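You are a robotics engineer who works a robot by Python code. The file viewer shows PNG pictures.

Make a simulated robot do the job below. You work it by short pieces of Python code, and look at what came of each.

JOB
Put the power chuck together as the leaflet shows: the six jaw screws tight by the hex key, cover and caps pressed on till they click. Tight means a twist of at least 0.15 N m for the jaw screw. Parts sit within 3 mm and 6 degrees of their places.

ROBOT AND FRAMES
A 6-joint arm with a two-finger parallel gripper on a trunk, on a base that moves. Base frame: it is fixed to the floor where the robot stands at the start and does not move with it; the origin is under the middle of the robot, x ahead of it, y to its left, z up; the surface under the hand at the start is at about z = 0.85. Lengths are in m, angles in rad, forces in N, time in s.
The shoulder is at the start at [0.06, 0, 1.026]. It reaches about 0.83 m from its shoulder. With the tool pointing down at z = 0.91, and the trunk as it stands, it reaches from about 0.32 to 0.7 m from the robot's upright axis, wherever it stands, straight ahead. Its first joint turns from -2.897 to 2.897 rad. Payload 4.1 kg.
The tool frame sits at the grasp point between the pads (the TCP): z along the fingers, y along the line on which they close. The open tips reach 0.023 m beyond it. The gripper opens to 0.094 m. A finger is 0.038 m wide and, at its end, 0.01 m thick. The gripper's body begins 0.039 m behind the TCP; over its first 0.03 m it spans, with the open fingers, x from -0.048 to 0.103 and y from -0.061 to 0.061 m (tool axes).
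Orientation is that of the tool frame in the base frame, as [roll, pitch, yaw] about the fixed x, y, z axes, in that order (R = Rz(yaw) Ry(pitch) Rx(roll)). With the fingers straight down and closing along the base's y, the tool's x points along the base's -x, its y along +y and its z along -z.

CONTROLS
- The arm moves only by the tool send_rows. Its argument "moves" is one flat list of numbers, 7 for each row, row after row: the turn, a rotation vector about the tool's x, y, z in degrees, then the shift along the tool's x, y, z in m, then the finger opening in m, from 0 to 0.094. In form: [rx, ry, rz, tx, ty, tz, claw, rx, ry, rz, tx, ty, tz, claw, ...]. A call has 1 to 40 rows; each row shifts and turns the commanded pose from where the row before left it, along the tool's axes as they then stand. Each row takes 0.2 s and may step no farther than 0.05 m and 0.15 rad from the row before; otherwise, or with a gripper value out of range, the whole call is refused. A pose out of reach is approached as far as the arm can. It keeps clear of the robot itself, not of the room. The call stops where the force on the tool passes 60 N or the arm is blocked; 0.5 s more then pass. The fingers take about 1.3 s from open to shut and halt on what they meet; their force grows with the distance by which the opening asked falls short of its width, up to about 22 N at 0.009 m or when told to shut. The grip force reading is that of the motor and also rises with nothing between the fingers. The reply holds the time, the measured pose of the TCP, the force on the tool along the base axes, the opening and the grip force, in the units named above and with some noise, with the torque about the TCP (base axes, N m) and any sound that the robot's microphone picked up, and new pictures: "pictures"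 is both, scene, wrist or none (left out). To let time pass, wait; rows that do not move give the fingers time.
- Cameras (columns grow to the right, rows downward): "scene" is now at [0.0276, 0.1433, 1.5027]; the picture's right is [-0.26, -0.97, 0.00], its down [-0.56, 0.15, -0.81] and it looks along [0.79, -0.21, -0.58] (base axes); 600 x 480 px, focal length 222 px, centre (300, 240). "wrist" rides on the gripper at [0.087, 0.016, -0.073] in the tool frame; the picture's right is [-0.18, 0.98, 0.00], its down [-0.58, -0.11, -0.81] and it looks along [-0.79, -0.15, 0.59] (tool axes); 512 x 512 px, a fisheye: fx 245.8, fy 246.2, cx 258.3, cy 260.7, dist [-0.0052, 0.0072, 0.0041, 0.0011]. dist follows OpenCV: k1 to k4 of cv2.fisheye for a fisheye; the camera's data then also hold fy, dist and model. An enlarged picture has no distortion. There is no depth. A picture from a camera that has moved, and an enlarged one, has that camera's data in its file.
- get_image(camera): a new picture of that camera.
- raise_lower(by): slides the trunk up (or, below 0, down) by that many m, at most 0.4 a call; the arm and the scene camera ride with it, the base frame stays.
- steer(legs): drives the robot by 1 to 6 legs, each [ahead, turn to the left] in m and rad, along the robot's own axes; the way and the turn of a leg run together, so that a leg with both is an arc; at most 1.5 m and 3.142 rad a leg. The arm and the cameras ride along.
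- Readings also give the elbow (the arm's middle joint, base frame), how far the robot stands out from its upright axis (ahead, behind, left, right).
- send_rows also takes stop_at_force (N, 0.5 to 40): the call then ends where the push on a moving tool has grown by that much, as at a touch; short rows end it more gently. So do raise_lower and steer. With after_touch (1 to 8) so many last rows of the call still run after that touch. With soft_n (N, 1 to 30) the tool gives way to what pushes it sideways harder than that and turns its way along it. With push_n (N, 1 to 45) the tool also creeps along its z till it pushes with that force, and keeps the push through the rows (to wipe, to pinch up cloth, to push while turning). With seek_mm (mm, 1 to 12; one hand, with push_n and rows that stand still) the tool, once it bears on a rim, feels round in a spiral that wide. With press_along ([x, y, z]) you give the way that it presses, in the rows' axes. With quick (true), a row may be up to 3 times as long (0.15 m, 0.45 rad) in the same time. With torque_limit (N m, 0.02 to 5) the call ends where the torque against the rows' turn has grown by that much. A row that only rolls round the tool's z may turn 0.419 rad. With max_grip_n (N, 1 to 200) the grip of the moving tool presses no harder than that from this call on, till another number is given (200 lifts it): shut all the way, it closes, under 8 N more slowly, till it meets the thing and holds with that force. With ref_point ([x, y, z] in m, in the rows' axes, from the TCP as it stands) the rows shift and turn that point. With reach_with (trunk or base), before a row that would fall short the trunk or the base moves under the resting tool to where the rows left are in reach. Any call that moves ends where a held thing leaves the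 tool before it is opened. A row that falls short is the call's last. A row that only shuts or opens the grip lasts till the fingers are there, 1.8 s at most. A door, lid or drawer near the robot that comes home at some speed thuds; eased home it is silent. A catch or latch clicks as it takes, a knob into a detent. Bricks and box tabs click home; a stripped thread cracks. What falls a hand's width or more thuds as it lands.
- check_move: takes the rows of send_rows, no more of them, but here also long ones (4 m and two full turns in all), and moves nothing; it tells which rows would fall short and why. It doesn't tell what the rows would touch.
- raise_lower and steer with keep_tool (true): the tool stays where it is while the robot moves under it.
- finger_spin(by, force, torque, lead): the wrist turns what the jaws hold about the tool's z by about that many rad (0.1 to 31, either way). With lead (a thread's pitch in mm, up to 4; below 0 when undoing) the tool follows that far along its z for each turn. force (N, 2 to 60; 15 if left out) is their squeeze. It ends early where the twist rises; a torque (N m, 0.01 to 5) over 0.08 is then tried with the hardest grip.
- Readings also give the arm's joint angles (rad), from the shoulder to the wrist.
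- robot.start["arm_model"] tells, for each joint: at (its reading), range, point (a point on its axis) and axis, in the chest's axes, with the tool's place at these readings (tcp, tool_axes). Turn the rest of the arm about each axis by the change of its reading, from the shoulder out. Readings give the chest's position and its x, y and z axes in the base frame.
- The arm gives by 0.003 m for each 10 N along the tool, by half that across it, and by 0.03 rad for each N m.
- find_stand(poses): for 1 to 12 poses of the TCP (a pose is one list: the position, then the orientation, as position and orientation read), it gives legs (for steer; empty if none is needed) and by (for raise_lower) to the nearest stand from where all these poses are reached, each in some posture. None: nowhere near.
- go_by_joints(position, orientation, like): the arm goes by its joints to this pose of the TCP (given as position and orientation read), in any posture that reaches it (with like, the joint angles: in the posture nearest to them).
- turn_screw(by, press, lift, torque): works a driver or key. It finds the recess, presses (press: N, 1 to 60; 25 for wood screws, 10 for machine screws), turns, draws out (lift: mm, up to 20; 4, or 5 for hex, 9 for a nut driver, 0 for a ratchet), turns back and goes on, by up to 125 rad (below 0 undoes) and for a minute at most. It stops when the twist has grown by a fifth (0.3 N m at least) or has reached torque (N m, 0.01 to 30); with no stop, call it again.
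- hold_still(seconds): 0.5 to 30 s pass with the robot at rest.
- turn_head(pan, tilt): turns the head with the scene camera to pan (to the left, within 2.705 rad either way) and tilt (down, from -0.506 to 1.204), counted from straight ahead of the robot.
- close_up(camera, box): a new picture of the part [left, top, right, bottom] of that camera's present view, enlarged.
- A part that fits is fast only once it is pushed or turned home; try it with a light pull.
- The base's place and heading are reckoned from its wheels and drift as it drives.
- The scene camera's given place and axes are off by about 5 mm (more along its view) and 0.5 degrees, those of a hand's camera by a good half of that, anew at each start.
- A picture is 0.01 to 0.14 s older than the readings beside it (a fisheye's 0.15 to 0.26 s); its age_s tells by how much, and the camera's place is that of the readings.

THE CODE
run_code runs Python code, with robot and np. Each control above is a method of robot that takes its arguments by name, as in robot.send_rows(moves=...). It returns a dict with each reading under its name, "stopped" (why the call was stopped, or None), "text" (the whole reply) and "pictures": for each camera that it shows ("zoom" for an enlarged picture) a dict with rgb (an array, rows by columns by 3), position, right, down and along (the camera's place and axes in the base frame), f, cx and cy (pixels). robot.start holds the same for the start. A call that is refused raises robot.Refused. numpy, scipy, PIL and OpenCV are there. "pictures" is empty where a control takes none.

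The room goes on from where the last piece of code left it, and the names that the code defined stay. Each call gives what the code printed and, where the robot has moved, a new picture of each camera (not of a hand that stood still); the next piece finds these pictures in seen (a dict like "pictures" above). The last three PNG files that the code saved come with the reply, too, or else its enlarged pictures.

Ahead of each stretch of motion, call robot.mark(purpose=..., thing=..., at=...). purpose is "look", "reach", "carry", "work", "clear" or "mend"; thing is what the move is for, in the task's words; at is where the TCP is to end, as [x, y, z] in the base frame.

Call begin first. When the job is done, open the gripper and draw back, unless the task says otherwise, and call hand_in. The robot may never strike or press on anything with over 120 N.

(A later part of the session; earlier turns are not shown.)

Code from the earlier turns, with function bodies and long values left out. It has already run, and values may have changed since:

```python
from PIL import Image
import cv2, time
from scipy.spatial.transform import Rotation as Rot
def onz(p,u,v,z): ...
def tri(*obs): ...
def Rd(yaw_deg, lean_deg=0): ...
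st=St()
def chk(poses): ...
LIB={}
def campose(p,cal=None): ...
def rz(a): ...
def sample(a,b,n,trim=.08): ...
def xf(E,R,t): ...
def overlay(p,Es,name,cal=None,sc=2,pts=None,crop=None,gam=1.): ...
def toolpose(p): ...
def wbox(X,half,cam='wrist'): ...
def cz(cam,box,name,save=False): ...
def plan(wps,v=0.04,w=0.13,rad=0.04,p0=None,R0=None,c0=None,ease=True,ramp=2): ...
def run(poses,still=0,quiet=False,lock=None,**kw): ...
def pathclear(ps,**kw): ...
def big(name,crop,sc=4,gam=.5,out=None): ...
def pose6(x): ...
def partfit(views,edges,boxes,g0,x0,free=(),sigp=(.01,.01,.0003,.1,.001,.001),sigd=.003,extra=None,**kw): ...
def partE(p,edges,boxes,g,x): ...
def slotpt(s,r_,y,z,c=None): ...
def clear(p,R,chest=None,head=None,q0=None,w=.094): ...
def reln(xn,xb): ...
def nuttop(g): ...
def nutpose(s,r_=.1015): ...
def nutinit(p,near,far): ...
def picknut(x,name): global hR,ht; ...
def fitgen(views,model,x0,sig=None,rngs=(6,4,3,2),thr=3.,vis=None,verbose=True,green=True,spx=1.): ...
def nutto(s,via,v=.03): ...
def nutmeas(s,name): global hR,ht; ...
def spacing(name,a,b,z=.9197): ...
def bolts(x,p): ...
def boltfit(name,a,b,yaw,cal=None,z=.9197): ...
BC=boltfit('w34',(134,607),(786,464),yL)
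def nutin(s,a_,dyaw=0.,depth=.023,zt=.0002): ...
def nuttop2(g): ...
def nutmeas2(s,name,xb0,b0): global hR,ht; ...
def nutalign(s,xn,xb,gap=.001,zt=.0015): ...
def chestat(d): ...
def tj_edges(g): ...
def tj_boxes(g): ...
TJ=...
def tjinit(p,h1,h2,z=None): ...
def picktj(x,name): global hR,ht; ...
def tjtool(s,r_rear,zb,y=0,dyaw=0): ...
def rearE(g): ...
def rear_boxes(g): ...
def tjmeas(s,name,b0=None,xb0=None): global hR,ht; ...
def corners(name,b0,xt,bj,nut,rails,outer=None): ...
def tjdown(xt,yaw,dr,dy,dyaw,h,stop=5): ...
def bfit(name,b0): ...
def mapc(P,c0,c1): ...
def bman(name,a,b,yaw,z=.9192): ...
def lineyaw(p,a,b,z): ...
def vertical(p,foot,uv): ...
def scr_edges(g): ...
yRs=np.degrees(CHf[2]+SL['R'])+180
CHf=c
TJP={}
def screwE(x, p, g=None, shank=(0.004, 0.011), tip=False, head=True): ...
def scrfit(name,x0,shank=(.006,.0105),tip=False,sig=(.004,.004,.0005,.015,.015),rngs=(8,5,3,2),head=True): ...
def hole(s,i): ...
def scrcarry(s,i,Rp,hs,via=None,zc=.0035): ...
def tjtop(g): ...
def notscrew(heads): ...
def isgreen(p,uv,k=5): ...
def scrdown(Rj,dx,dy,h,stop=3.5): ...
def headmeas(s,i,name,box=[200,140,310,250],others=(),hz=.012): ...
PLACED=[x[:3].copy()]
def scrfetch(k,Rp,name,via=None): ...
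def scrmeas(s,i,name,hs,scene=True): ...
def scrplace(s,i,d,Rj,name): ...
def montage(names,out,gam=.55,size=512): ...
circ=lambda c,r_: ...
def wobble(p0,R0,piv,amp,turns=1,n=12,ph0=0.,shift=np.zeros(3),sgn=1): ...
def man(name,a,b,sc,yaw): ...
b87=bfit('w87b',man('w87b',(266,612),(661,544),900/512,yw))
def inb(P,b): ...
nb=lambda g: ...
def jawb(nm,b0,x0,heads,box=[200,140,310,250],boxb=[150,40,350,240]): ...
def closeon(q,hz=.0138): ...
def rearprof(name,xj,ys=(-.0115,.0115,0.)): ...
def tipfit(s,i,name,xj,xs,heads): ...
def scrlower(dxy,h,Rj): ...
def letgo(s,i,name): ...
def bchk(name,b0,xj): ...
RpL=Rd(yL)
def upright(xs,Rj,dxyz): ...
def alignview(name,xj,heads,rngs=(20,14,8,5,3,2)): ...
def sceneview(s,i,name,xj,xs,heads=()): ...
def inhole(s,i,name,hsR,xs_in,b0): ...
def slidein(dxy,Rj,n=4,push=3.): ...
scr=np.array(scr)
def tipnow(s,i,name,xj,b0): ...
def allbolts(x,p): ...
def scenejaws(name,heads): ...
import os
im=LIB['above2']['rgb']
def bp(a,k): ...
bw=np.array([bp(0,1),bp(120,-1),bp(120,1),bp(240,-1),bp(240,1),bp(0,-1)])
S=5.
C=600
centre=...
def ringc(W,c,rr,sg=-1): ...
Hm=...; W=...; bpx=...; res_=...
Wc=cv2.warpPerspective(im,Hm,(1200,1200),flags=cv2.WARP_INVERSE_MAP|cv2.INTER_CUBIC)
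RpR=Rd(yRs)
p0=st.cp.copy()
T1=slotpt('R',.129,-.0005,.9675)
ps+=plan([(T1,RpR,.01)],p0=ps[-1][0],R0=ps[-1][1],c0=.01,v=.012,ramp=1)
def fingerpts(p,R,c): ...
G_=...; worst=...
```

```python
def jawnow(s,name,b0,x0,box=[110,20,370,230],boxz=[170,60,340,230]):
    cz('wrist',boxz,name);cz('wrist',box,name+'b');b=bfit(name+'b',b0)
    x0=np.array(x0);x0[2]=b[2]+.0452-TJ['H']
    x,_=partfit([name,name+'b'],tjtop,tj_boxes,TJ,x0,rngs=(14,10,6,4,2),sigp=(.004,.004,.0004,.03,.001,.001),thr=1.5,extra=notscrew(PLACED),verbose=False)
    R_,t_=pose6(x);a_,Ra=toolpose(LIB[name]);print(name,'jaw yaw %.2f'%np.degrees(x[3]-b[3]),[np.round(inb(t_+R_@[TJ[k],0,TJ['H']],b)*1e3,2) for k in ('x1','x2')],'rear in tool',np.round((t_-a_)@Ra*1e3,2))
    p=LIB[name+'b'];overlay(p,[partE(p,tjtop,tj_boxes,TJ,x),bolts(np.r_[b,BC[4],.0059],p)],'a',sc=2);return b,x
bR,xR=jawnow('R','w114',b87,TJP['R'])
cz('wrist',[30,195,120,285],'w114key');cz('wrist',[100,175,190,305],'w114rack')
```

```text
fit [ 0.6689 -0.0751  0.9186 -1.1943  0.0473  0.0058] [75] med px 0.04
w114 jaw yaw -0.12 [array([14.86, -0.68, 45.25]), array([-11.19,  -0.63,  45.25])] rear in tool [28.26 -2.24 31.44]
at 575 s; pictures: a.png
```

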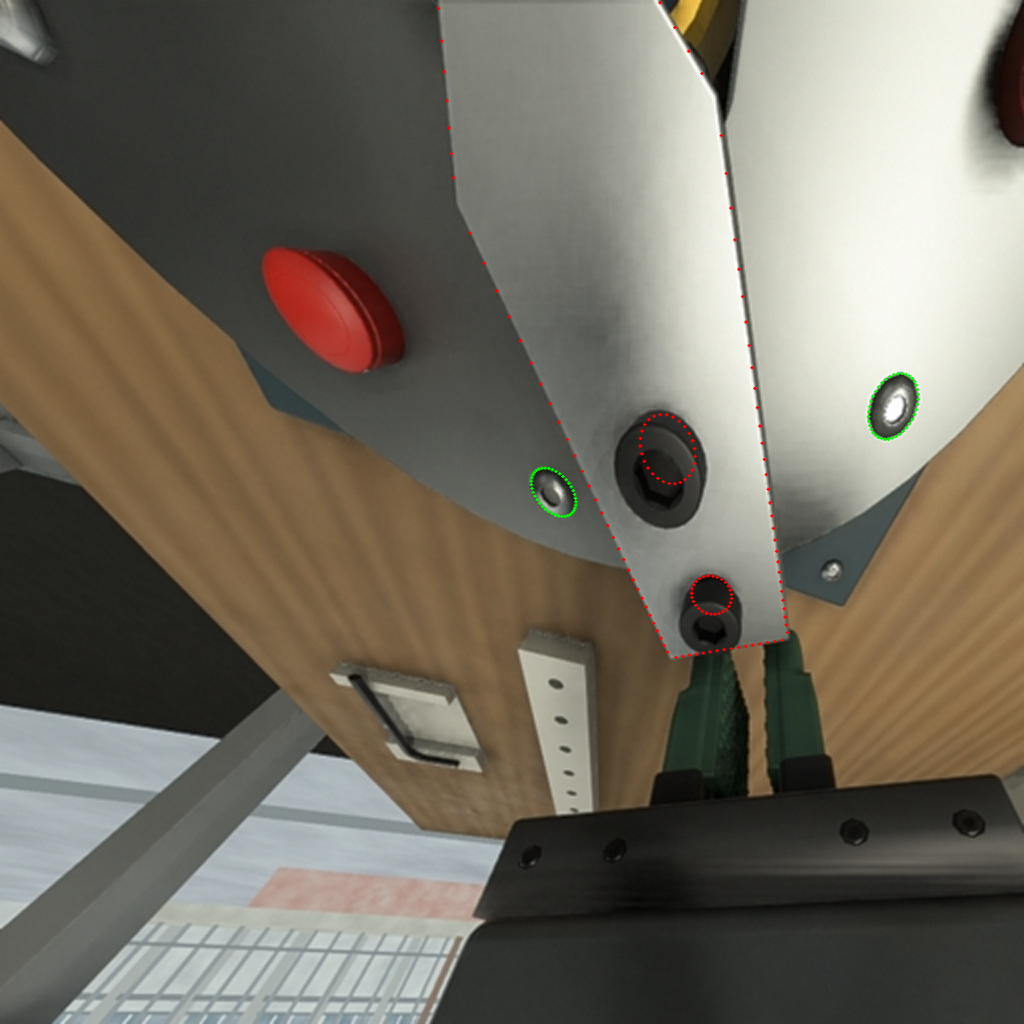

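```python
u=st.cR[:,0].copy()
ps=plan([(st.cp+u*.007,)],v=.004,ramp=0);ps+=plan([(st.cp+u*.0113,)],p0=ps[-1][0],v=.0015,ramp=0)
r=run(ps,still=3,stop_at_force=7)
bR,xR=jawnow('R','w115',bR,xR)
```

```text
t 576.3 p [ 0.6874 -0.1178  0.9674] yaw 111.33 z-axis [-0.0031 -0.0016 -1.    ] F [-0.2, -1.7, 1.5] T [-0.01, 0.0, -0.04] w 0.0107 gf 0.0  
   > mean force: [0.49, -0.77, 0.4]
   cam-cmd [ 0.2 -0.7  1.2] tcp-cmd [-0.3 -1.9  0.2] deg [-0.06  0.1  -0.2 ] q [0.833, 0.815, 0.0, 1.48, -0.002, 0.848, 0.841] chest z 1.1533
fit [ 0.6693 -0.0749  0.9183 -1.1942  0.0473  0.0059] [73] med px 0.11
w115 jaw yaw -0.28 [array([12.57, -1.1 , 45.03]), array([-13.48,  -0.97,  45.01])] rear in tool [19.23 -2.23 31.94]
at 576 s; pictures: scene, wrist, a.png
```

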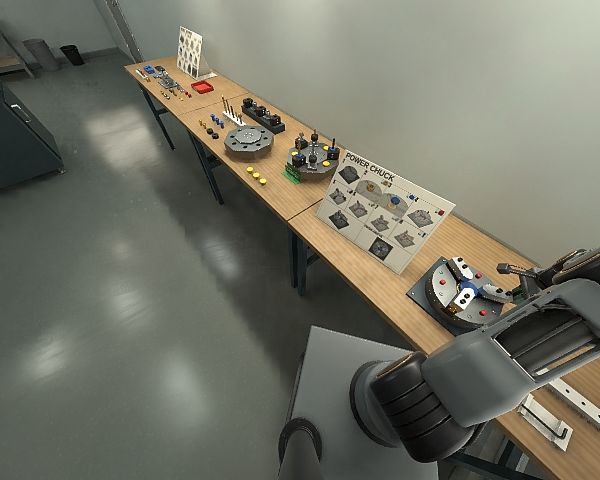

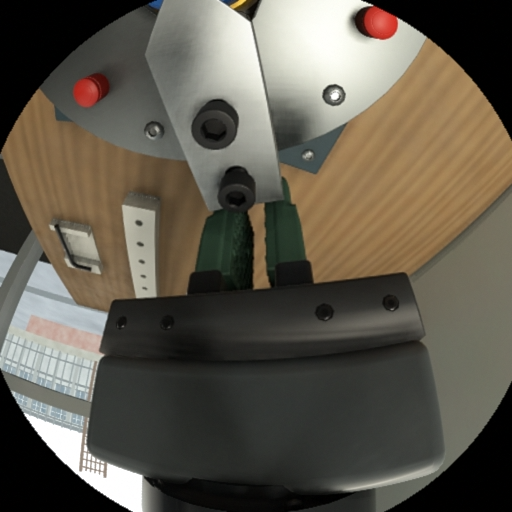

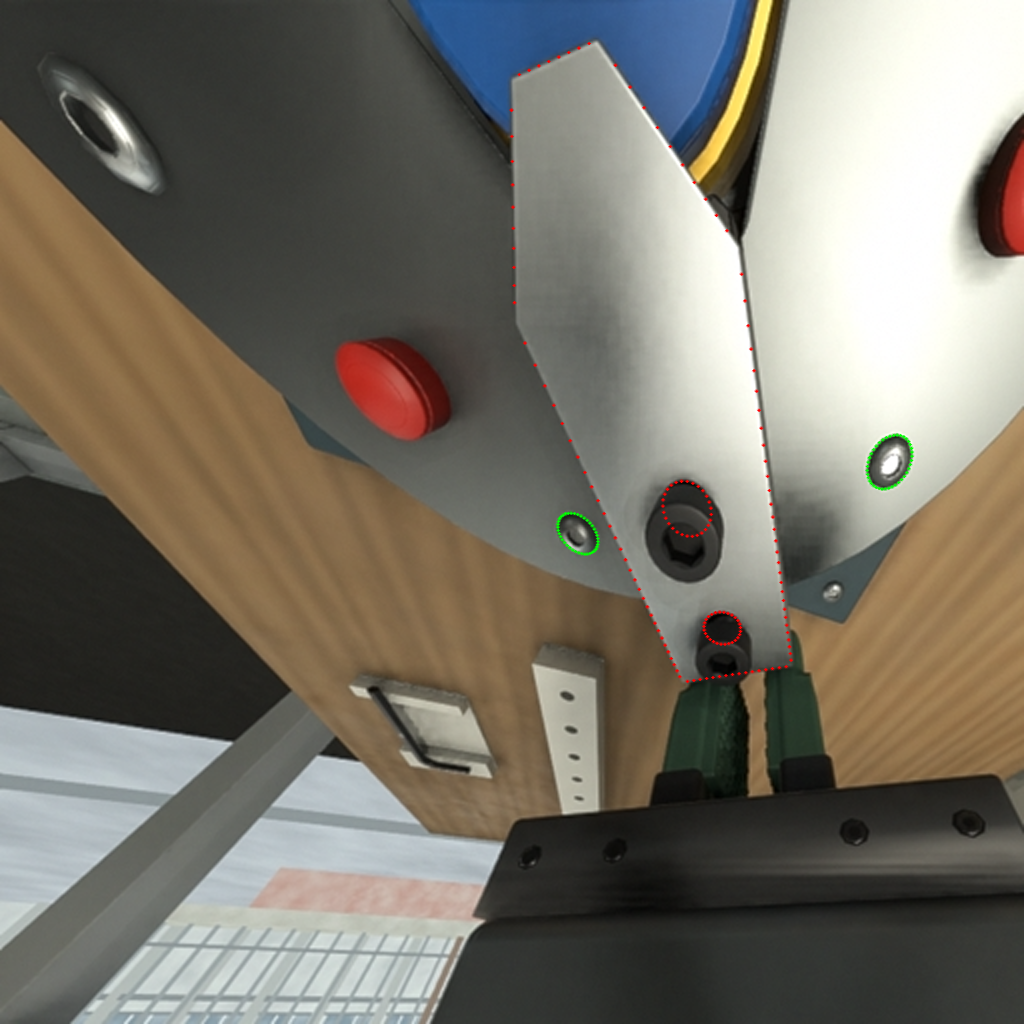

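```python
TJP['R']=xR.copy()
cz('wrist',[35,205,120,290],'w115key')
k6=512/600
def T3(obs):
    A=np.zeros((3,3));b=np.zeros(3)
    for n,(u,v) in obs.items():
        p=LIB[n];sc=p['rgb'].shape[0]/600;o=campose(p)[0];X=onz(p,u*sc,v*sc,.86);d=(X-o)/np.linalg.norm(X-o);Pm=np.eye(3)-np.outer(d,d);A+=Pm;b+=Pm@o
    return np.linalg.solve(A,b)
Kt=T3({'w79key':(200,174),'w101key':(317,550),'w108key':(334,560)});Ks=T3({'w79key':(472,486),'w101key':(201,417),'w108key':(242,472)})
print(Kt,Ks)
big('w79key',(0,0,512,512),2,.6,out='a');big('w101key',(0,0,LIB['w101key']['rgb'].shape[1],512),2,.6,out='b');print(LIB['w101key']['rgb'].shape,LIB['w79key']['rgb'].shape)
```

```text
[ 0.4509 -0.2426  0.8676] [ 0.4687 -0.3388  0.866 ]
(512, 512, 3) (512, 512, 3)
at 576 s; pictures: a.png, b.png
```

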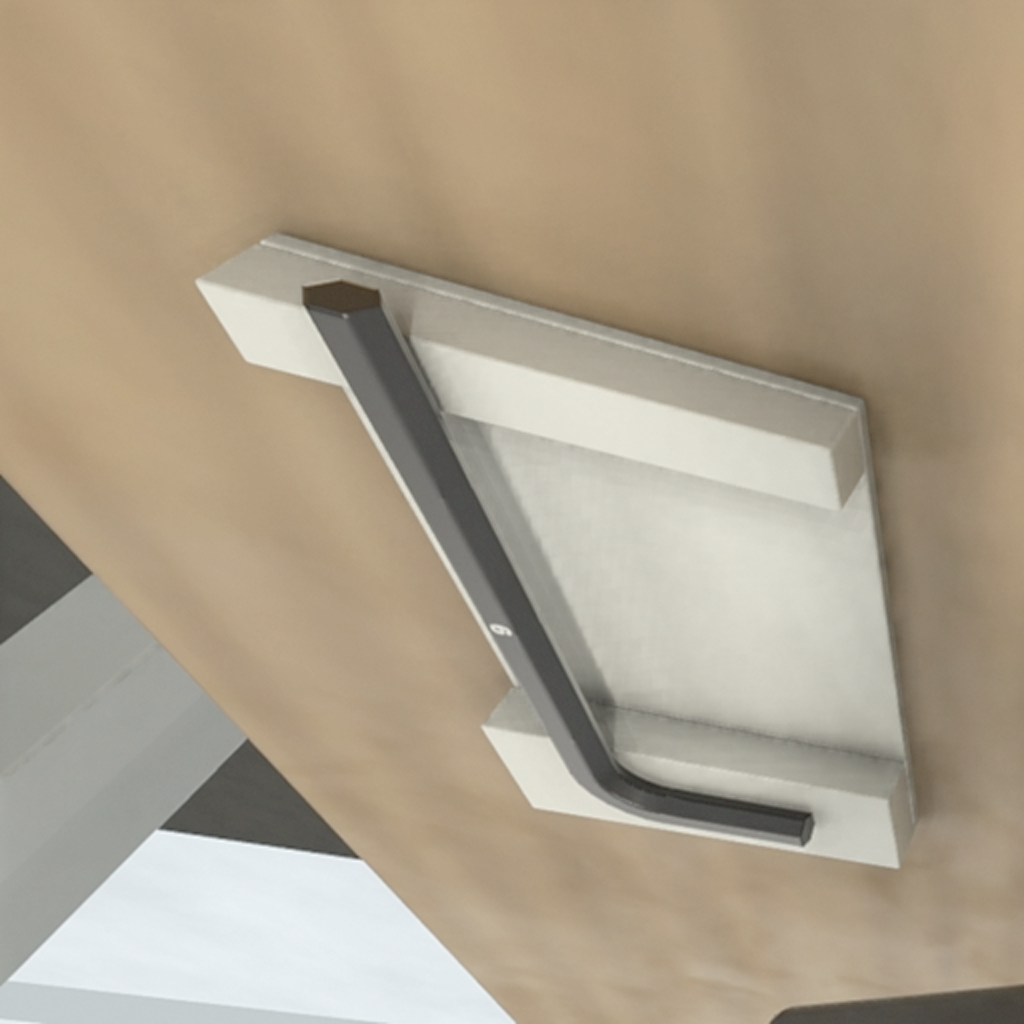

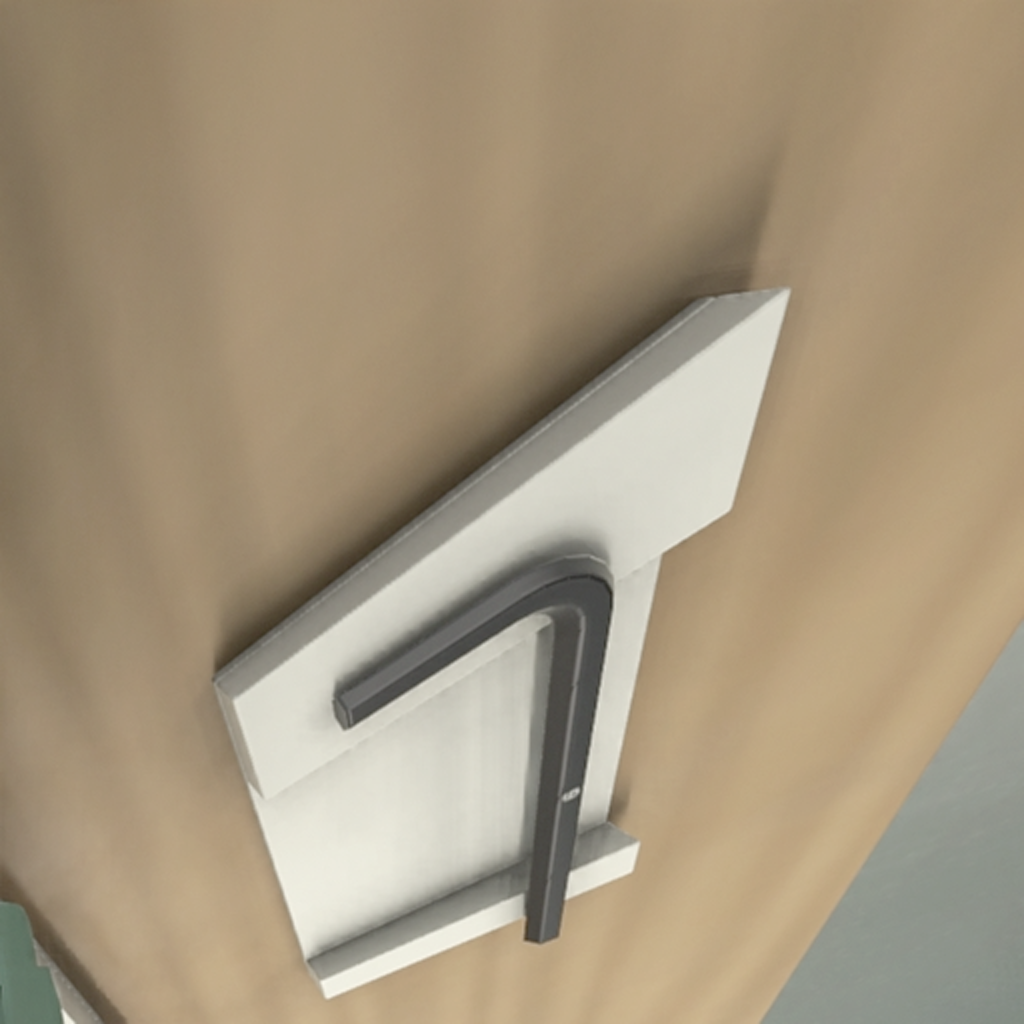

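```python
KY=dict(Ll=.096,Ls=.031,af=.006,rb=.008)
def keyE(R,t,p,g=None,rng_l=None,short=True,ends=True,sil_only=False):
    # key frame: origin where the two axes meet, X along the short arm, Y along the long arm
    g=KY if g is None else g;o=(np.array(p['position'])-t)@R;Rc=g['af']/np.sqrt(3);E=[]
    ang=np.radians(30+60*np.arange(6));V=np.c_[np.cos(ang),np.sin(ang)]*Rc;N=np.c_[np.cos(ang+np.pi/6),np.sin(ang+np.pi/6)]
    arms=[(1,0,g['Ll'],rng_l or (g['rb']+.002,g['Ll']-.0015),26)]+([(0,1,g['Ls'],(g['rb']+.001,g['Ls']-.001),9)] if short else [])
    for ax,la,L,(l0,l1),n in arms:
        def P(v,l):
            q=np.zeros(3);q[la]=v[0];q[2]=v[1];q[ax]=l;return q
        oo=np.array([o[la],o[2]]);front=N@oo>g['af']/2
        for k in range(6):
            vis=(front[k]!=front[k-1]) if sil_only else (front[k] or front[k-1])
            e=sample(P(V[k],l0),P(V[k],l1),n,0);E.append(np.c_[e,np.full(n,vis)])
            if ends:
                e=sample(P(V[k],L),P(V[(k+1)%6],L),3,.25);E.append(np.c_[e,np.full(3,(o[ax]>L)!=front[k] if sil_only else (o[ax]>L or front[k]))])
    E=np.vstack(E);return np.c_[xf(E[:,:6],R,t),E[:,6]]
def keyfit(views,x0,free=(),sig=(.003,.003,.003,.03,.001,.001),extra=None,**kw):
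    gg=lambda x:dict(KY,**dict(zip(free,x[6:])))
    kk={k:kw.pop(k) for k in ('rng_l','short','ends','sil_only') if k in kw}
    mdl=lambda x,p:keyE(*pose6(x),p,gg(x),**kk)
    def vis(x,p,E):
        m=E[:,6]>0
        return m if extra is None else m&extra(x,p,E)
    x=fitgen(views,mdl,np.r_[x0[:6],[KY[k] for k in free]],sig=np.r_[sig,[.003]*len(free)],vis=vis,**kw);return x[:6],gg(x)
def kE(x,p,g=None,**k):
    E=keyE(*pose6(x),p,g,**k);return E[E[:,6]>0]
d_=Kt-Ks;Ll=np.sqrt(d_[:2]@d_[:2]-.031**2);ya=np.arctan2(d_[1],d_[0])-np.arctan2(.031,Ll);o_=Kt-Ll*np.array([np.cos(ya),np.sin(ya),0]);KY['Ll']=Ll
xk=np.r_[o_[:2],.8665,ya-np.pi/2,0,0];print(xk,Ll)
KV=['w79key','w101key','w108key','w114key','w115key']
xk,g=keyfit(KV,xk,free=('Ll','Ls','af'),rngs=(10,6,4,3,2),thr=2,sil_only=True);print(g)
ims=[]
for n in KV[:3]+['w115key']:
    overlay(LIB[n],[kE(xk,LIB[n],g)],'t',sc=2,gam=.7);ims.append(np.array(Image.open('t.png'))[:1024,:1024])
os.remove('t.png')
Image.fromarray(cv2.resize(np.vstack([np.hstack(ims[:2]),np.hstack(ims[2:])]),(1500,1500),interpolation=cv2.INTER_AREA)).save('a.png')
```

```text
[ 0.438  -0.3345  0.8665 -0.1403  0.      0.    ] 0.092730666815905
fit [ 0.4354 -0.3344  0.8644 -0.1461 -0.0003 -0.0003  0.0917  0.0334  0.0053] [83, 75, 82, 73, 85] med px 0.28
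{'Ll': np.float64(0.09165214950915004), 'Ls': np.float64(0.03342826555835984), 'af': np.float64(0.005279215540431555), 'rb': 0.008}
at 576 s; pictures: a.png
```

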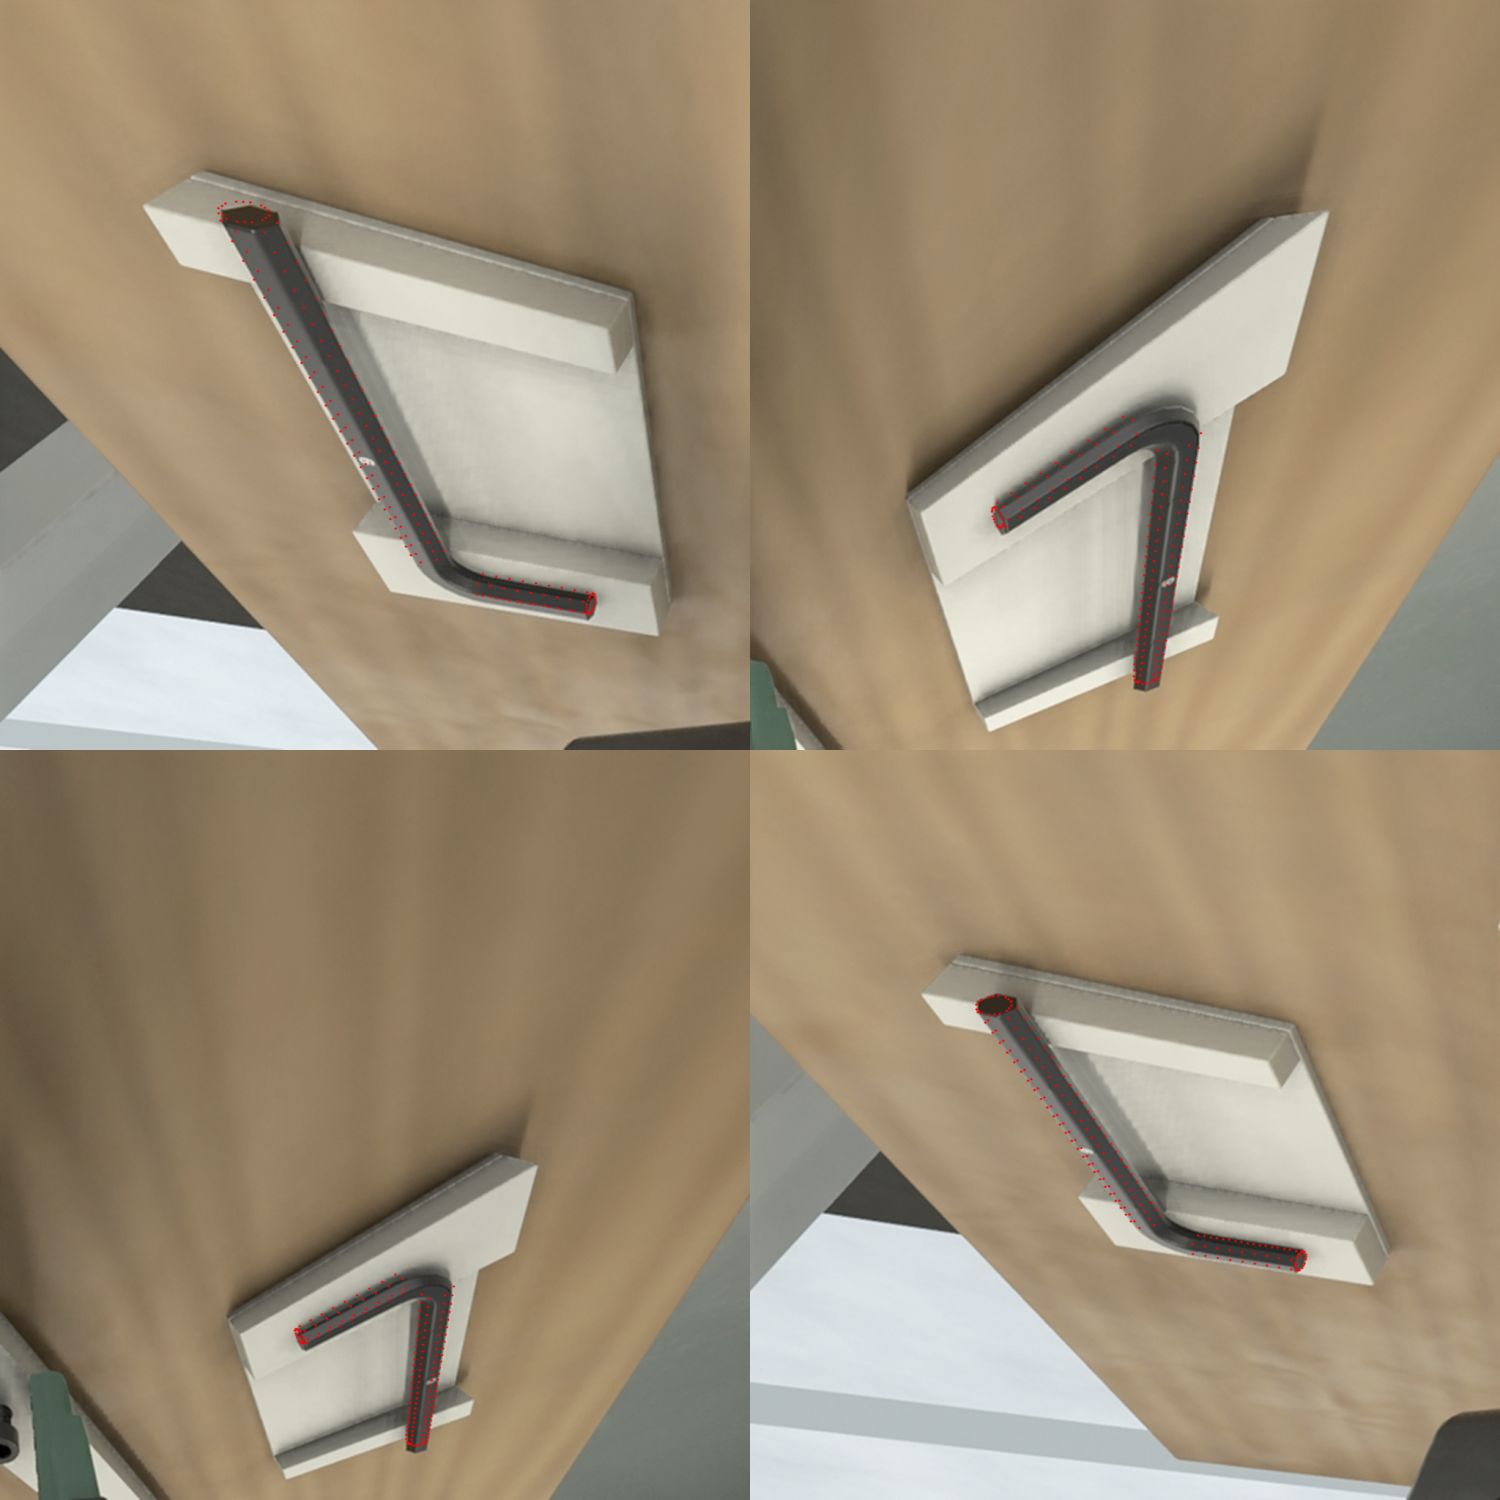

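```python
A_=LIB['w79key'];B_=LIB['w101key']
PT=dict(r1ol=((196,280),(633,871)),r1or=((829,447),(327,998)),r1ir=((842,509),(321,981)),r1il=((247,361),(640,841)),r2il=((483,727),(733,510)),r2ol=((533,806),(790,289)),r2or=((899,867),(232,699)),r2ir=((888,796),(265,799)),short=((807,829),(343,711)),label=((501,630),(571,794)),tiptop=((346,314),(541,943)))
X3={}
for k,(a_,b_) in PT.items():
    X3[k],e_=tri((A_,a_[0]/2,a_[1]/2),(B_,b_[0]/2,b_[1]/2));print(k,np.round(X3[k],4),np.round(np.array(e_)*1e3,1))
d_=(X3['r1ol']-X3['r2ol']+X3['r1or']-X3['r2or']);ya=np.arctan2(d_[1],d_[0]);print(np.degrees(ya),np.degrees(np.arctan2(*(X3['tiptop']-X3['label'])[1::-1])))
RK=rz(ya-np.pi/2);o_=X3['tiptop']-RK[:,1]*((X3['tiptop']-X3['short'])@RK[:,1])
for k in X3: print(k,np.round((X3[k]-o_)@RK*1e3,1))
print('table by plate corners',[np.round((onz(A_,u/2,v/2,z)-o_)@RK*1e3,1) for z in (.8503,.8515) for u,v in ((280,233),(863,399))])
```

```text
r1ol [ 0.4323 -0.2464  0.8629] [0.6 0.6]
r1or [ 0.4952 -0.2553  0.8627] [0.4 0.4]
r1ir [ 0.4942 -0.2647  0.8629] [0.5 0.5]
r1il [ 0.4309 -0.2559  0.8629] [0.5 0.5]
r2il [ 0.4214 -0.3218  0.8631] [0.6 0.6]
r2ol [ 0.4179 -0.345   0.8627] [0.4 0.4]
r2or [ 0.4809 -0.3544  0.8626] [0.1 0.1]
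r2ir [ 0.4841 -0.3306  0.8621] [0.2 0.2]
short [ 0.4687 -0.3389  0.8658] [0.3 0.3]
label [ 0.4435 -0.2902  0.8693] [0.4 0.4]
tiptop [ 0.4519 -0.2437  0.8689] [0.6 0.6]
81.70846760604624 79.87564594215267
r1ol [-18.9  86.3  -5.9]
r1or [44.6 86.6 -6.2]
r1ir [44.9 77.1 -6. ]
r1il [-18.9  76.7  -6. ]
r2il [-18.8  10.1  -5.8]
r2ol [-19.  -13.3  -6.2]
r2or [ 44.7 -13.6  -6.3]
r2ir [44.5 10.4 -6.8]
short [30.5 -0.  -3.1]
label [-1.5 44.6  0.4]
tiptop [-0.  91.8  0. ]
table by plate corners [array([-17.8,  86.5, -18.6]), array([ 45. ,  86.2, -18.6]), array([-16.7,  87.3, -17.4]), array([ 45.5,  87. , -17.4])]
at 576 s; pictures: none, as the robot has not moved
```

```python
KY.update(Ll=.092,Ls=.031,af=.006)
yK=81.2;RK=rz(np.radians(yK-90));tipK=np.array([.4512,-.2437,.8661]);oK=tipK-RK[:,1]*KY['Ll'];xk=np.r_[oK,np.radians(yK-90),0,0]
YC=.029;Rg=Rd(yK,45);corner=np.array([-.019,0,.0235])
Tg=oK+RK[:,1]*YC;Tg[2]=.8543;Tg=Tg-Rg@corner;print(Tg)
def orient(R): return [float(v) for v in Rot.from_matrix(R).as_euler('xyz')]
print(clear(Tg,Rg,w=.024))
kR=Rg.T@RK;kt=Rg.T@(oK-Tg);ktip=kt+kR[:,1]*KY['Ll'];print('key tip in tool',ktip)
RH=[np.r_[s_[:2],.8714] for s_ in scr]
for y2 in (81,100,120,171):
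    for hI in (2,3,4):
        R2=Rd(y2,-45);T2=RH[hI]-[0,0,.0175]-R2@ktip;c_=clear(T2,R2,w=.024)
        cam=np.array([[x_,y_,z_] for x_ in (.06,.108) for y_ in (-.002,.034) for z_ in (-.115,-.056)])@R2.T+T2
        print(y2,hI,np.round(T2,3),c_[2],np.round(c_[3],2),'cam low',np.round(cam[cam[:,2].argmin()],3))
p0=st.cp.copy()
ps=plan([(p0-u*.012+[0,0,.012],RpR,.014),(p0-u*.04+[-.03,0,.035],Rd(yRs-4,6),.024),(Tg+[.02,.01,.075],Rd(yK+2,42),.024),(Tg+[0,0,.03],Rg,.024)],v=.03,w=.12,rad=.03,ramp=1)
print(len(ps));chk(ps+[(Tg,Rg,.024)])
```

```text
[ 0.4411 -0.3091  0.8844]
(0.445, 'upper', 0.0, array([1.6178, 1.1716, 0.    , 1.2594, 0.4045, 1.4193, 0.3714]))
key tip in tool [ 0.0339 -0.      0.0597]
81 2 [ 0.571 -0.274  0.92 ] 0.0 [ 0.98  0.87  0.    1.78 -1.39  0.74  2.43] cam low [ 0.587 -0.159  0.883]
81 3 [ 0.565 -0.31   0.92 ] 0.0 [ 1.05  0.9   0.    1.72 -1.41  0.71  2.37] cam low [ 0.582 -0.195  0.883]
81 4 [ 0.56  -0.345  0.92 ] 0.0 [ 1.12  0.93  0.    1.65 -1.42  0.69  2.31] cam low [ 0.576 -0.231  0.883]
100 2 [ 0.565 -0.274  0.92 ] 0.0 [ 1.03  0.81  0.    1.95 -1.88  0.59  2.61] cam low [ 0.543 -0.16   0.883]
100 3 [ 0.559 -0.31   0.92 ] 0.0 [ 1.11  0.83  0.    1.89 -1.91  0.55  2.56] cam low [ 0.537 -0.196  0.883]
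100 4 [ 0.554 -0.345  0.92 ] 0.0 [ 1.18  0.86  0.    1.81 -1.93  0.5   2.5 ] cam low [ 0.531 -0.232  0.883]
120 2 [ 0.559 -0.276  0.92 ] 0.0 [ 1.13  0.76  0.    2.06  0.59 -0.5  -0.25] cam low [ 0.5   -0.177  0.883]
120 3 [ 0.553 -0.312  0.92 ] 0.0 [ 1.21  0.79  0.    1.99  0.52 -0.45 -0.25] cam low [ 0.494 -0.212  0.883]
120 4 [ 0.548 -0.348  0.92 ] 0.0 [ 1.29  0.82  0.    1.9   0.45 -0.39 -0.25] cam low [ 0.488 -0.248  0.883]
171 2 [ 0.55  -0.289  0.92 ] 0.0 [ 1.44  0.8   0.    1.96  1.93  0.58 -2.62] cam low [ 0.436 -0.273  0.883]
171 3 [ 0.545 -0.325  0.92 ] 0.0 [ 1.5   0.84  0.    1.85  1.77  0.58 -2.5 ] cam low [ 0.43  -0.309  0.883]
171 4 [ 0.539 -0.361  0.92 ] 0.0 [ 1.55  0.89  0.    1.73  1.62  0.6  -2.37] cam low [ 0.424 -0.344  0.883]
14
every row is in reach
at 576 s; pictures: scene, wrist
```

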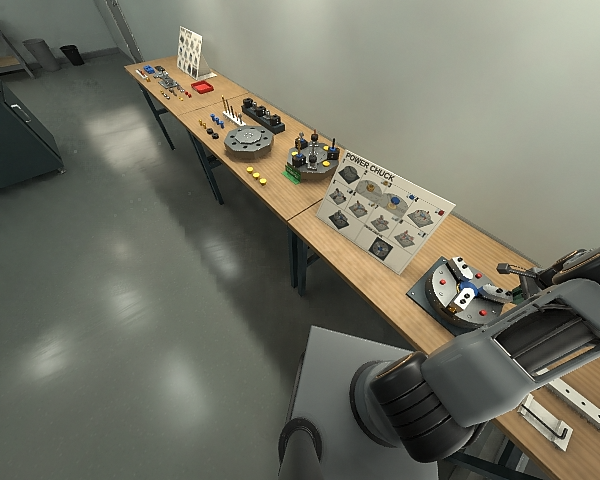

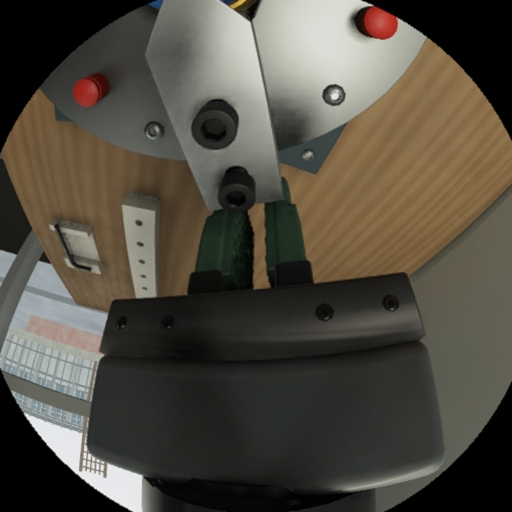

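```python
robot.mark(purpose='reach',thing='hex key',at=list(Tg))
ps=plan([(p0-u*.012+[0,0,.012],RpR,.014),(p0-u*.04+[-.03,0,.035],Rd(yRs-4,6),.024),(Tg+[.02,.01,.075],Rd(yK+2,42),.024),(Tg+[0,0,.028],Rg,.024)],v=.026,w=.10,rad=.03,ramp=1)
r=run(ps,still=3)
cz('wrist',[170,60,350,260],'w116');big('w116',(0,0,512,512),2,.6,out='a')
p=LIB['w116'];overlay(p,[kE(xk,p)],'a',sc=2,gam=.6)
```

```text
t 580.2 p [ 0.4419 -0.3099  0.912 ] yaw 81.14 z-axis [ 0.107   0.6973 -0.7087] F [0.5, 0.3, -0.4] T [0.02, -0.02, 0.03] w 0.0238 gf 0.1  
   > mean force: [-0.31, -0.3, -0.23]
   cam-cmd [ 0.9 -2.4 -1.2] tcp-cmd [ 2.  -0.5  0. ] deg [-0.12  0.09  0.01] q [1.614, 1.107, 0.0, 1.29, 0.403, 1.45, 0.387] chest z 1.1533
at 580 s; pictures: scene, wrist, a.png
```

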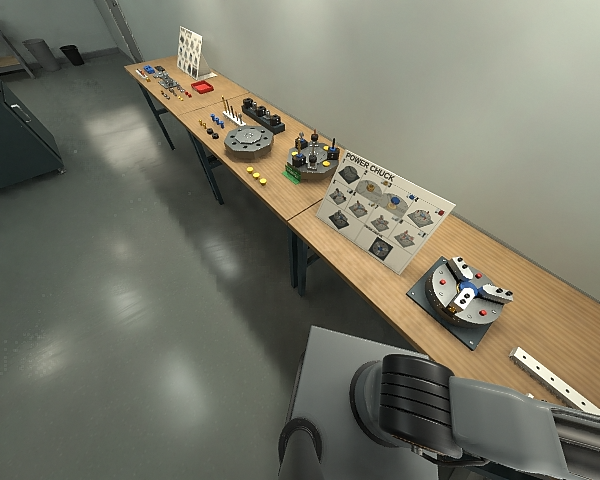

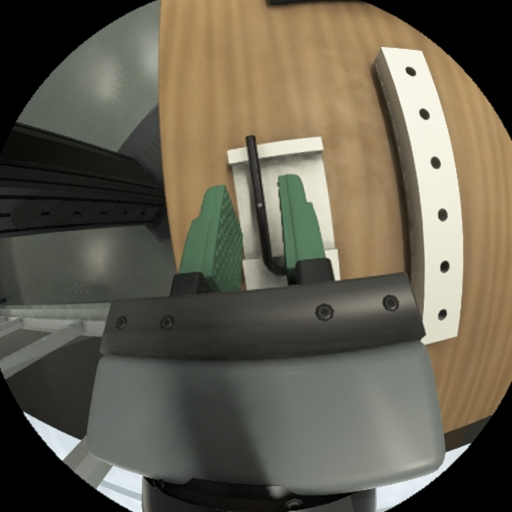

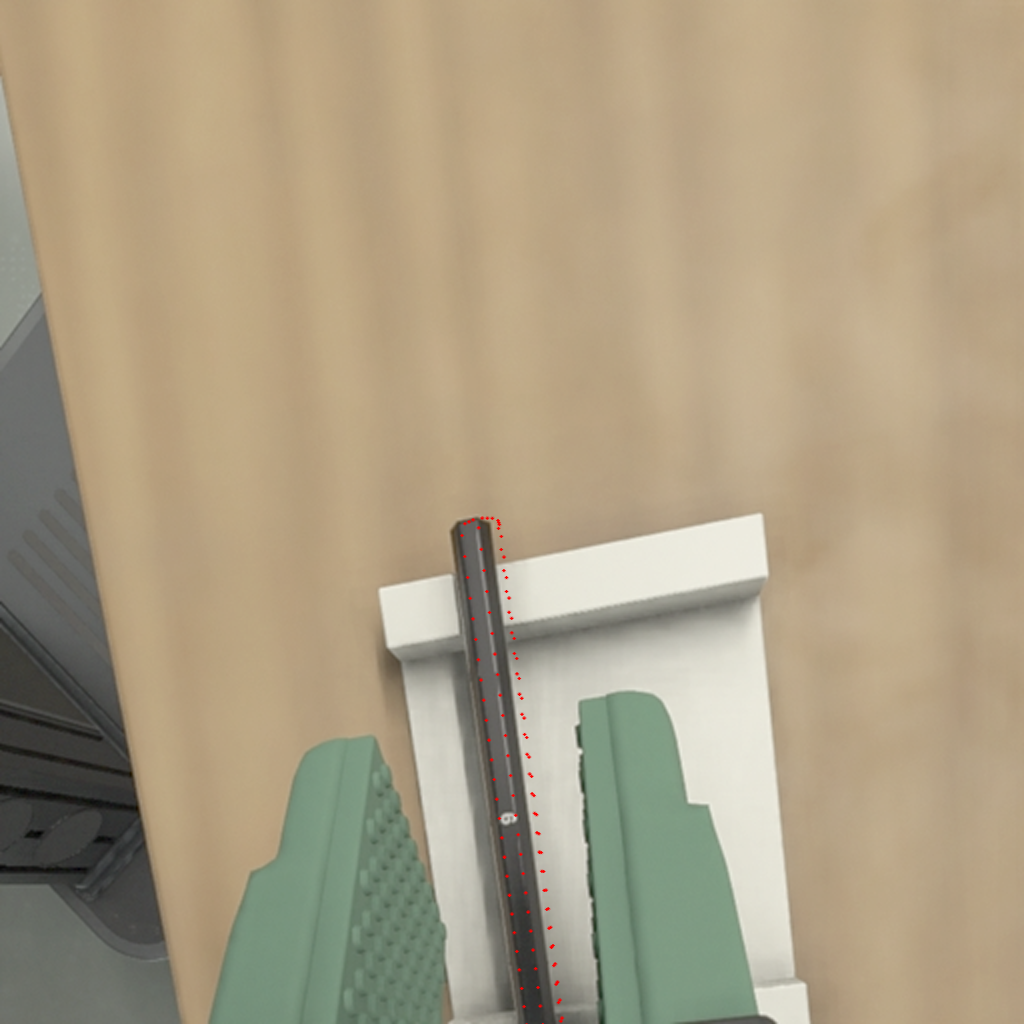

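```python
cz('wrist',[195,125,345,290],'w116z');cz('wrist',[360,120,500,300],'w116rack');cz('scene',wbox(np.r_[CHf[:2],.96],50,'scene'),'s30')
def handmask(x,p,E):
    if p['cam']!='wrist': return np.ones(len(E),bool)
    d=(E[:,:3]-campose(p)[0])@p['tR'];return (-d[:,0]/d[:,2]<1.55)&(d[:,2]>0)
x0=xk.copy();x0[:3]-=RK[:,0]*.0016
xk1,g=keyfit(['w116z'],x0,free=('af',),sig=(.003,.003,.0001,.03,.0001,.0001),rngs=(6,4,3,2),thr=2,sil_only=True,extra=handmask);print(g,(xk1[:3]-xk[:3])@RK,np.degrees(xk1[3])+90)
p=LIB['w116z'];overlay(p,[kE(xk1,p,g)],'a',sc=2,gam=.6)
def rackE(x,p): return xf(np.vstack([circ([0,-.0364*k,0],x[4],24) for k in range(6)]),rz(x[3]),x[:3])
xr=fitgen(['w116rack'],rackE,np.r_[RH[0],np.radians(-9.3),.0044],sig=(.003,.003,.001,.02,.0005),rngs=(14,8,5,3,2),thr=2);print(xr[:3]-RH[0],np.degrees(xr[3]))
p=LIB['w116rack'];overlay(p,[rackE(xr,p)],'b',sc=2)
```

```text
fit [ 0.436  -0.3341  0.8661 -0.1492 -0.      0.      0.0061] [62] med px 0.13
{'Ll': 0.092, 'Ls': 0.031, 'af': np.float64(0.006077801698465509), 'rb': 0.008} [-0.0012  0.0003 -0.    ] 81.45193176927302
fit [ 0.5803 -0.2185  0.8706 -0.1483  0.0044] [104] med px 0.0
[ 0.0001  0.0016 -0.0008] -8.498651890314466
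at 580 s; pictures: a.png, b.png
```

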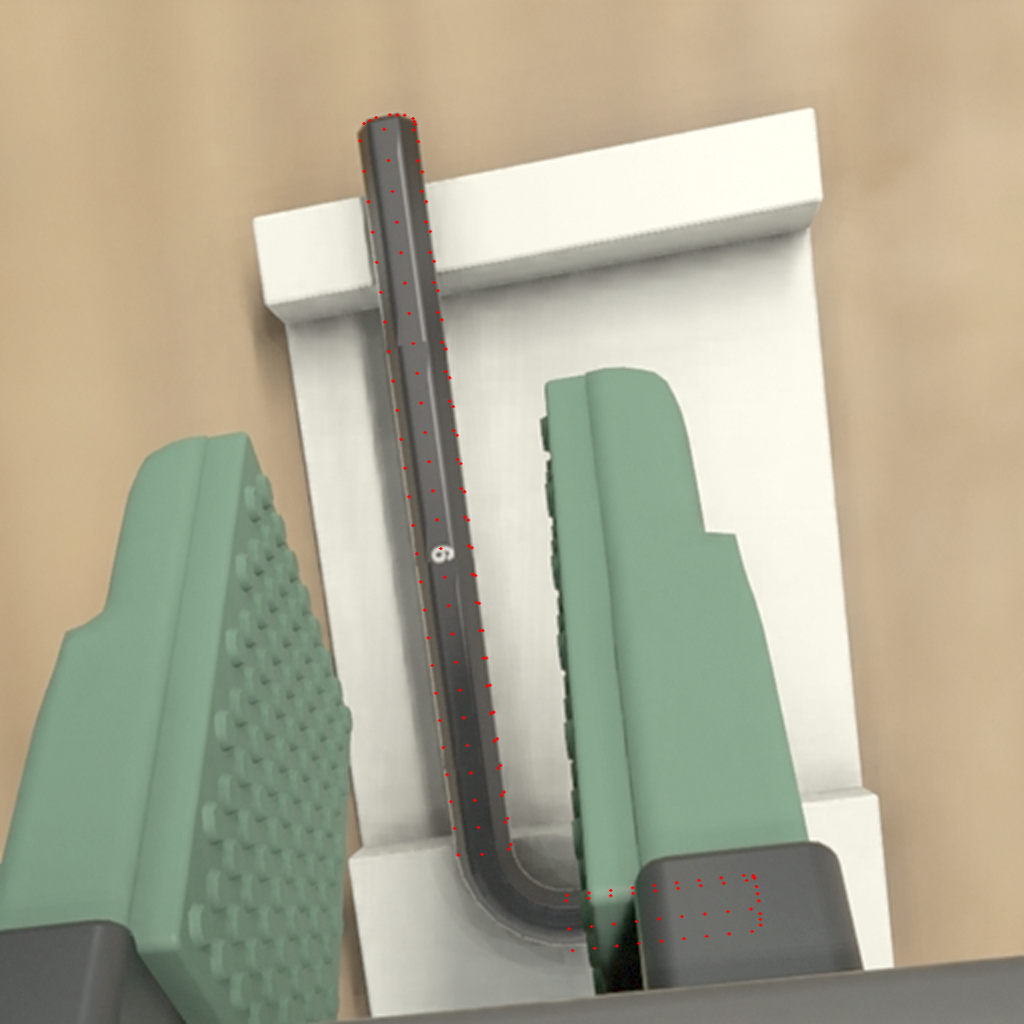

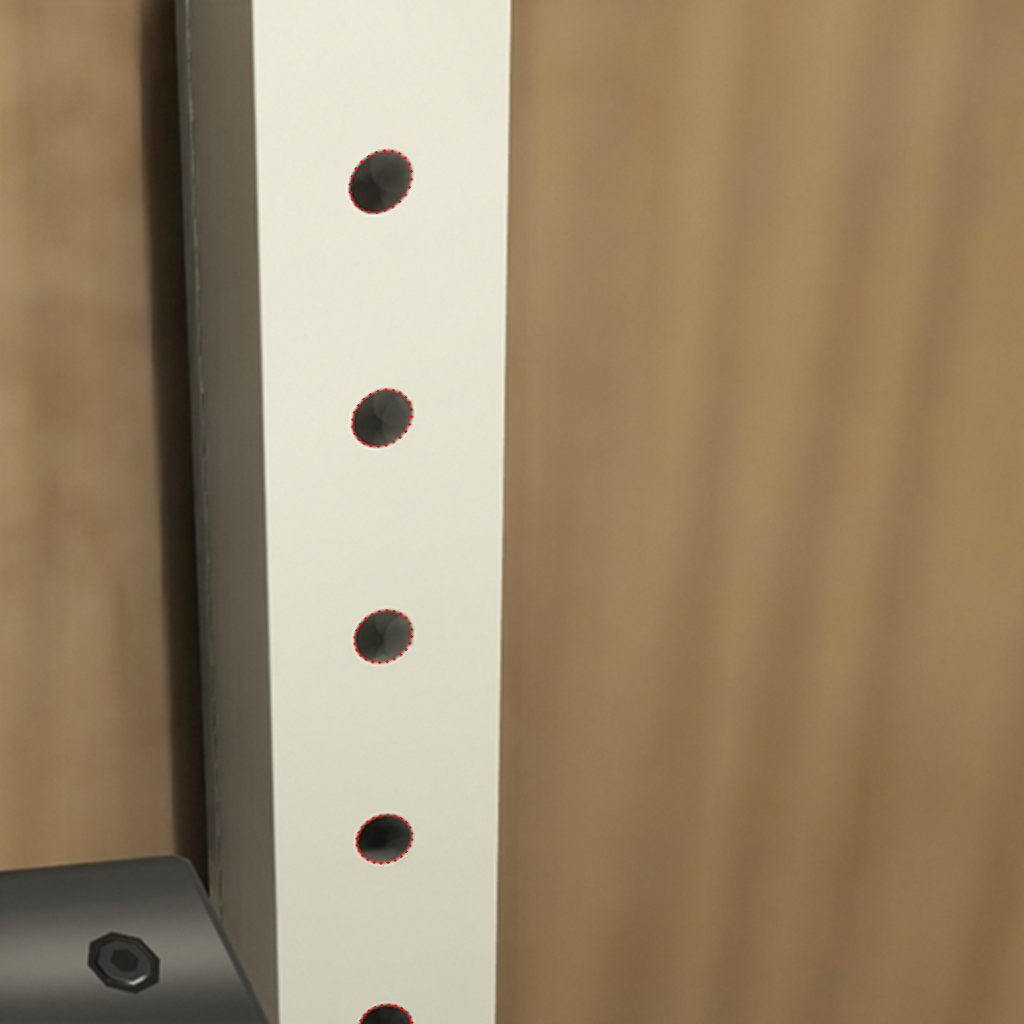

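```python
KY['Ll']=.0912;xk1[:3]+=pose6(xk1)[0][:,1]*.0008;XK0=xk1.copy()
RH=[xr[:3]+rz(xr[3])@[0,-.0364*k,0]+[0,-.0005,.0008] for k in range(6)]
a_,Ra=toolpose(LIB['w116z']);RK,oK=pose6(xk1);yK=np.degrees(xk1[3])+90;Rg=Rd(yK,45)
Tg=oK+RK[:,1]*YC;Tg[2]=.8545;Tg=Tg-Rg@corner+RK[:,0]*.0002
dv=Tg-a_;print(dv,Tg-st.m)
tgt=st.cp+dv;tgt[2]=st.cp[2]+(Tg[2]-(a_[2]+st.m[2])/2);Rn=Rg@(Ra.T@st.cR)
ps=plan([(tgt+[0,0,.016],Rn,.022)],v=.006,ramp=0)+plan([(tgt,Rn,.02)],p0=tgt+[0,0,.016],R0=Rn,c0=.022,v=.004,ramp=0)
r=run(ps,still=3,stop_at_force=3)
cz('wrist',[195,110,345,275],'w117');p=LIB['w117']
xk2,g=keyfit(['w117'],xk1,sig=(.003,.003,.0001,.03,.0001,.0001),rngs=(10,6,4,3,2),thr=2,sil_only=True,extra=handmask);overlay(p,[kE(xk2,p,g)],'a',sc=2,gam=.6)
a_,Ra=toolpose(p);R_,t_=pose6(xk2);print('key origin from corner',np.round((t_-(a_+Ra@corner))@R_*1e3,2),'yaw diff',np.degrees(np.arcsin(R_[:,1]@Ra[:,1])))
```

```text
[-0.0018  0.0021 -0.0275] [-0.0024  0.0027 -0.0272]
t 582.2 p [ 0.4401 -0.3078  0.8847] yaw 81.15 z-axis [ 0.1074  0.6972 -0.7088] F [0.2, -0.6, -0.3] T [-0.01, -0.01, -0.01] w 0.0205 gf 0.2  
   > mean force: [0.09, 0.37, 0.24]
   cam-cmd [-1.3 -0.   0.4] tcp-cmd [-0.4  0.9  0.7] deg [-0.21  0.13 -0.25] q [1.616, 1.162, 0.0, 1.272, 0.405, 1.414, 0.37] chest z 1.1533
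fit [ 0.4372 -0.3339  0.8661 -0.1503  0.     -0.    ] [61] med px 0.22
key origin from corner [  1.07 -29.34  11.48] yaw diff -0.18959527592370798
at 582 s; pictures: scene, wrist, a.png
```

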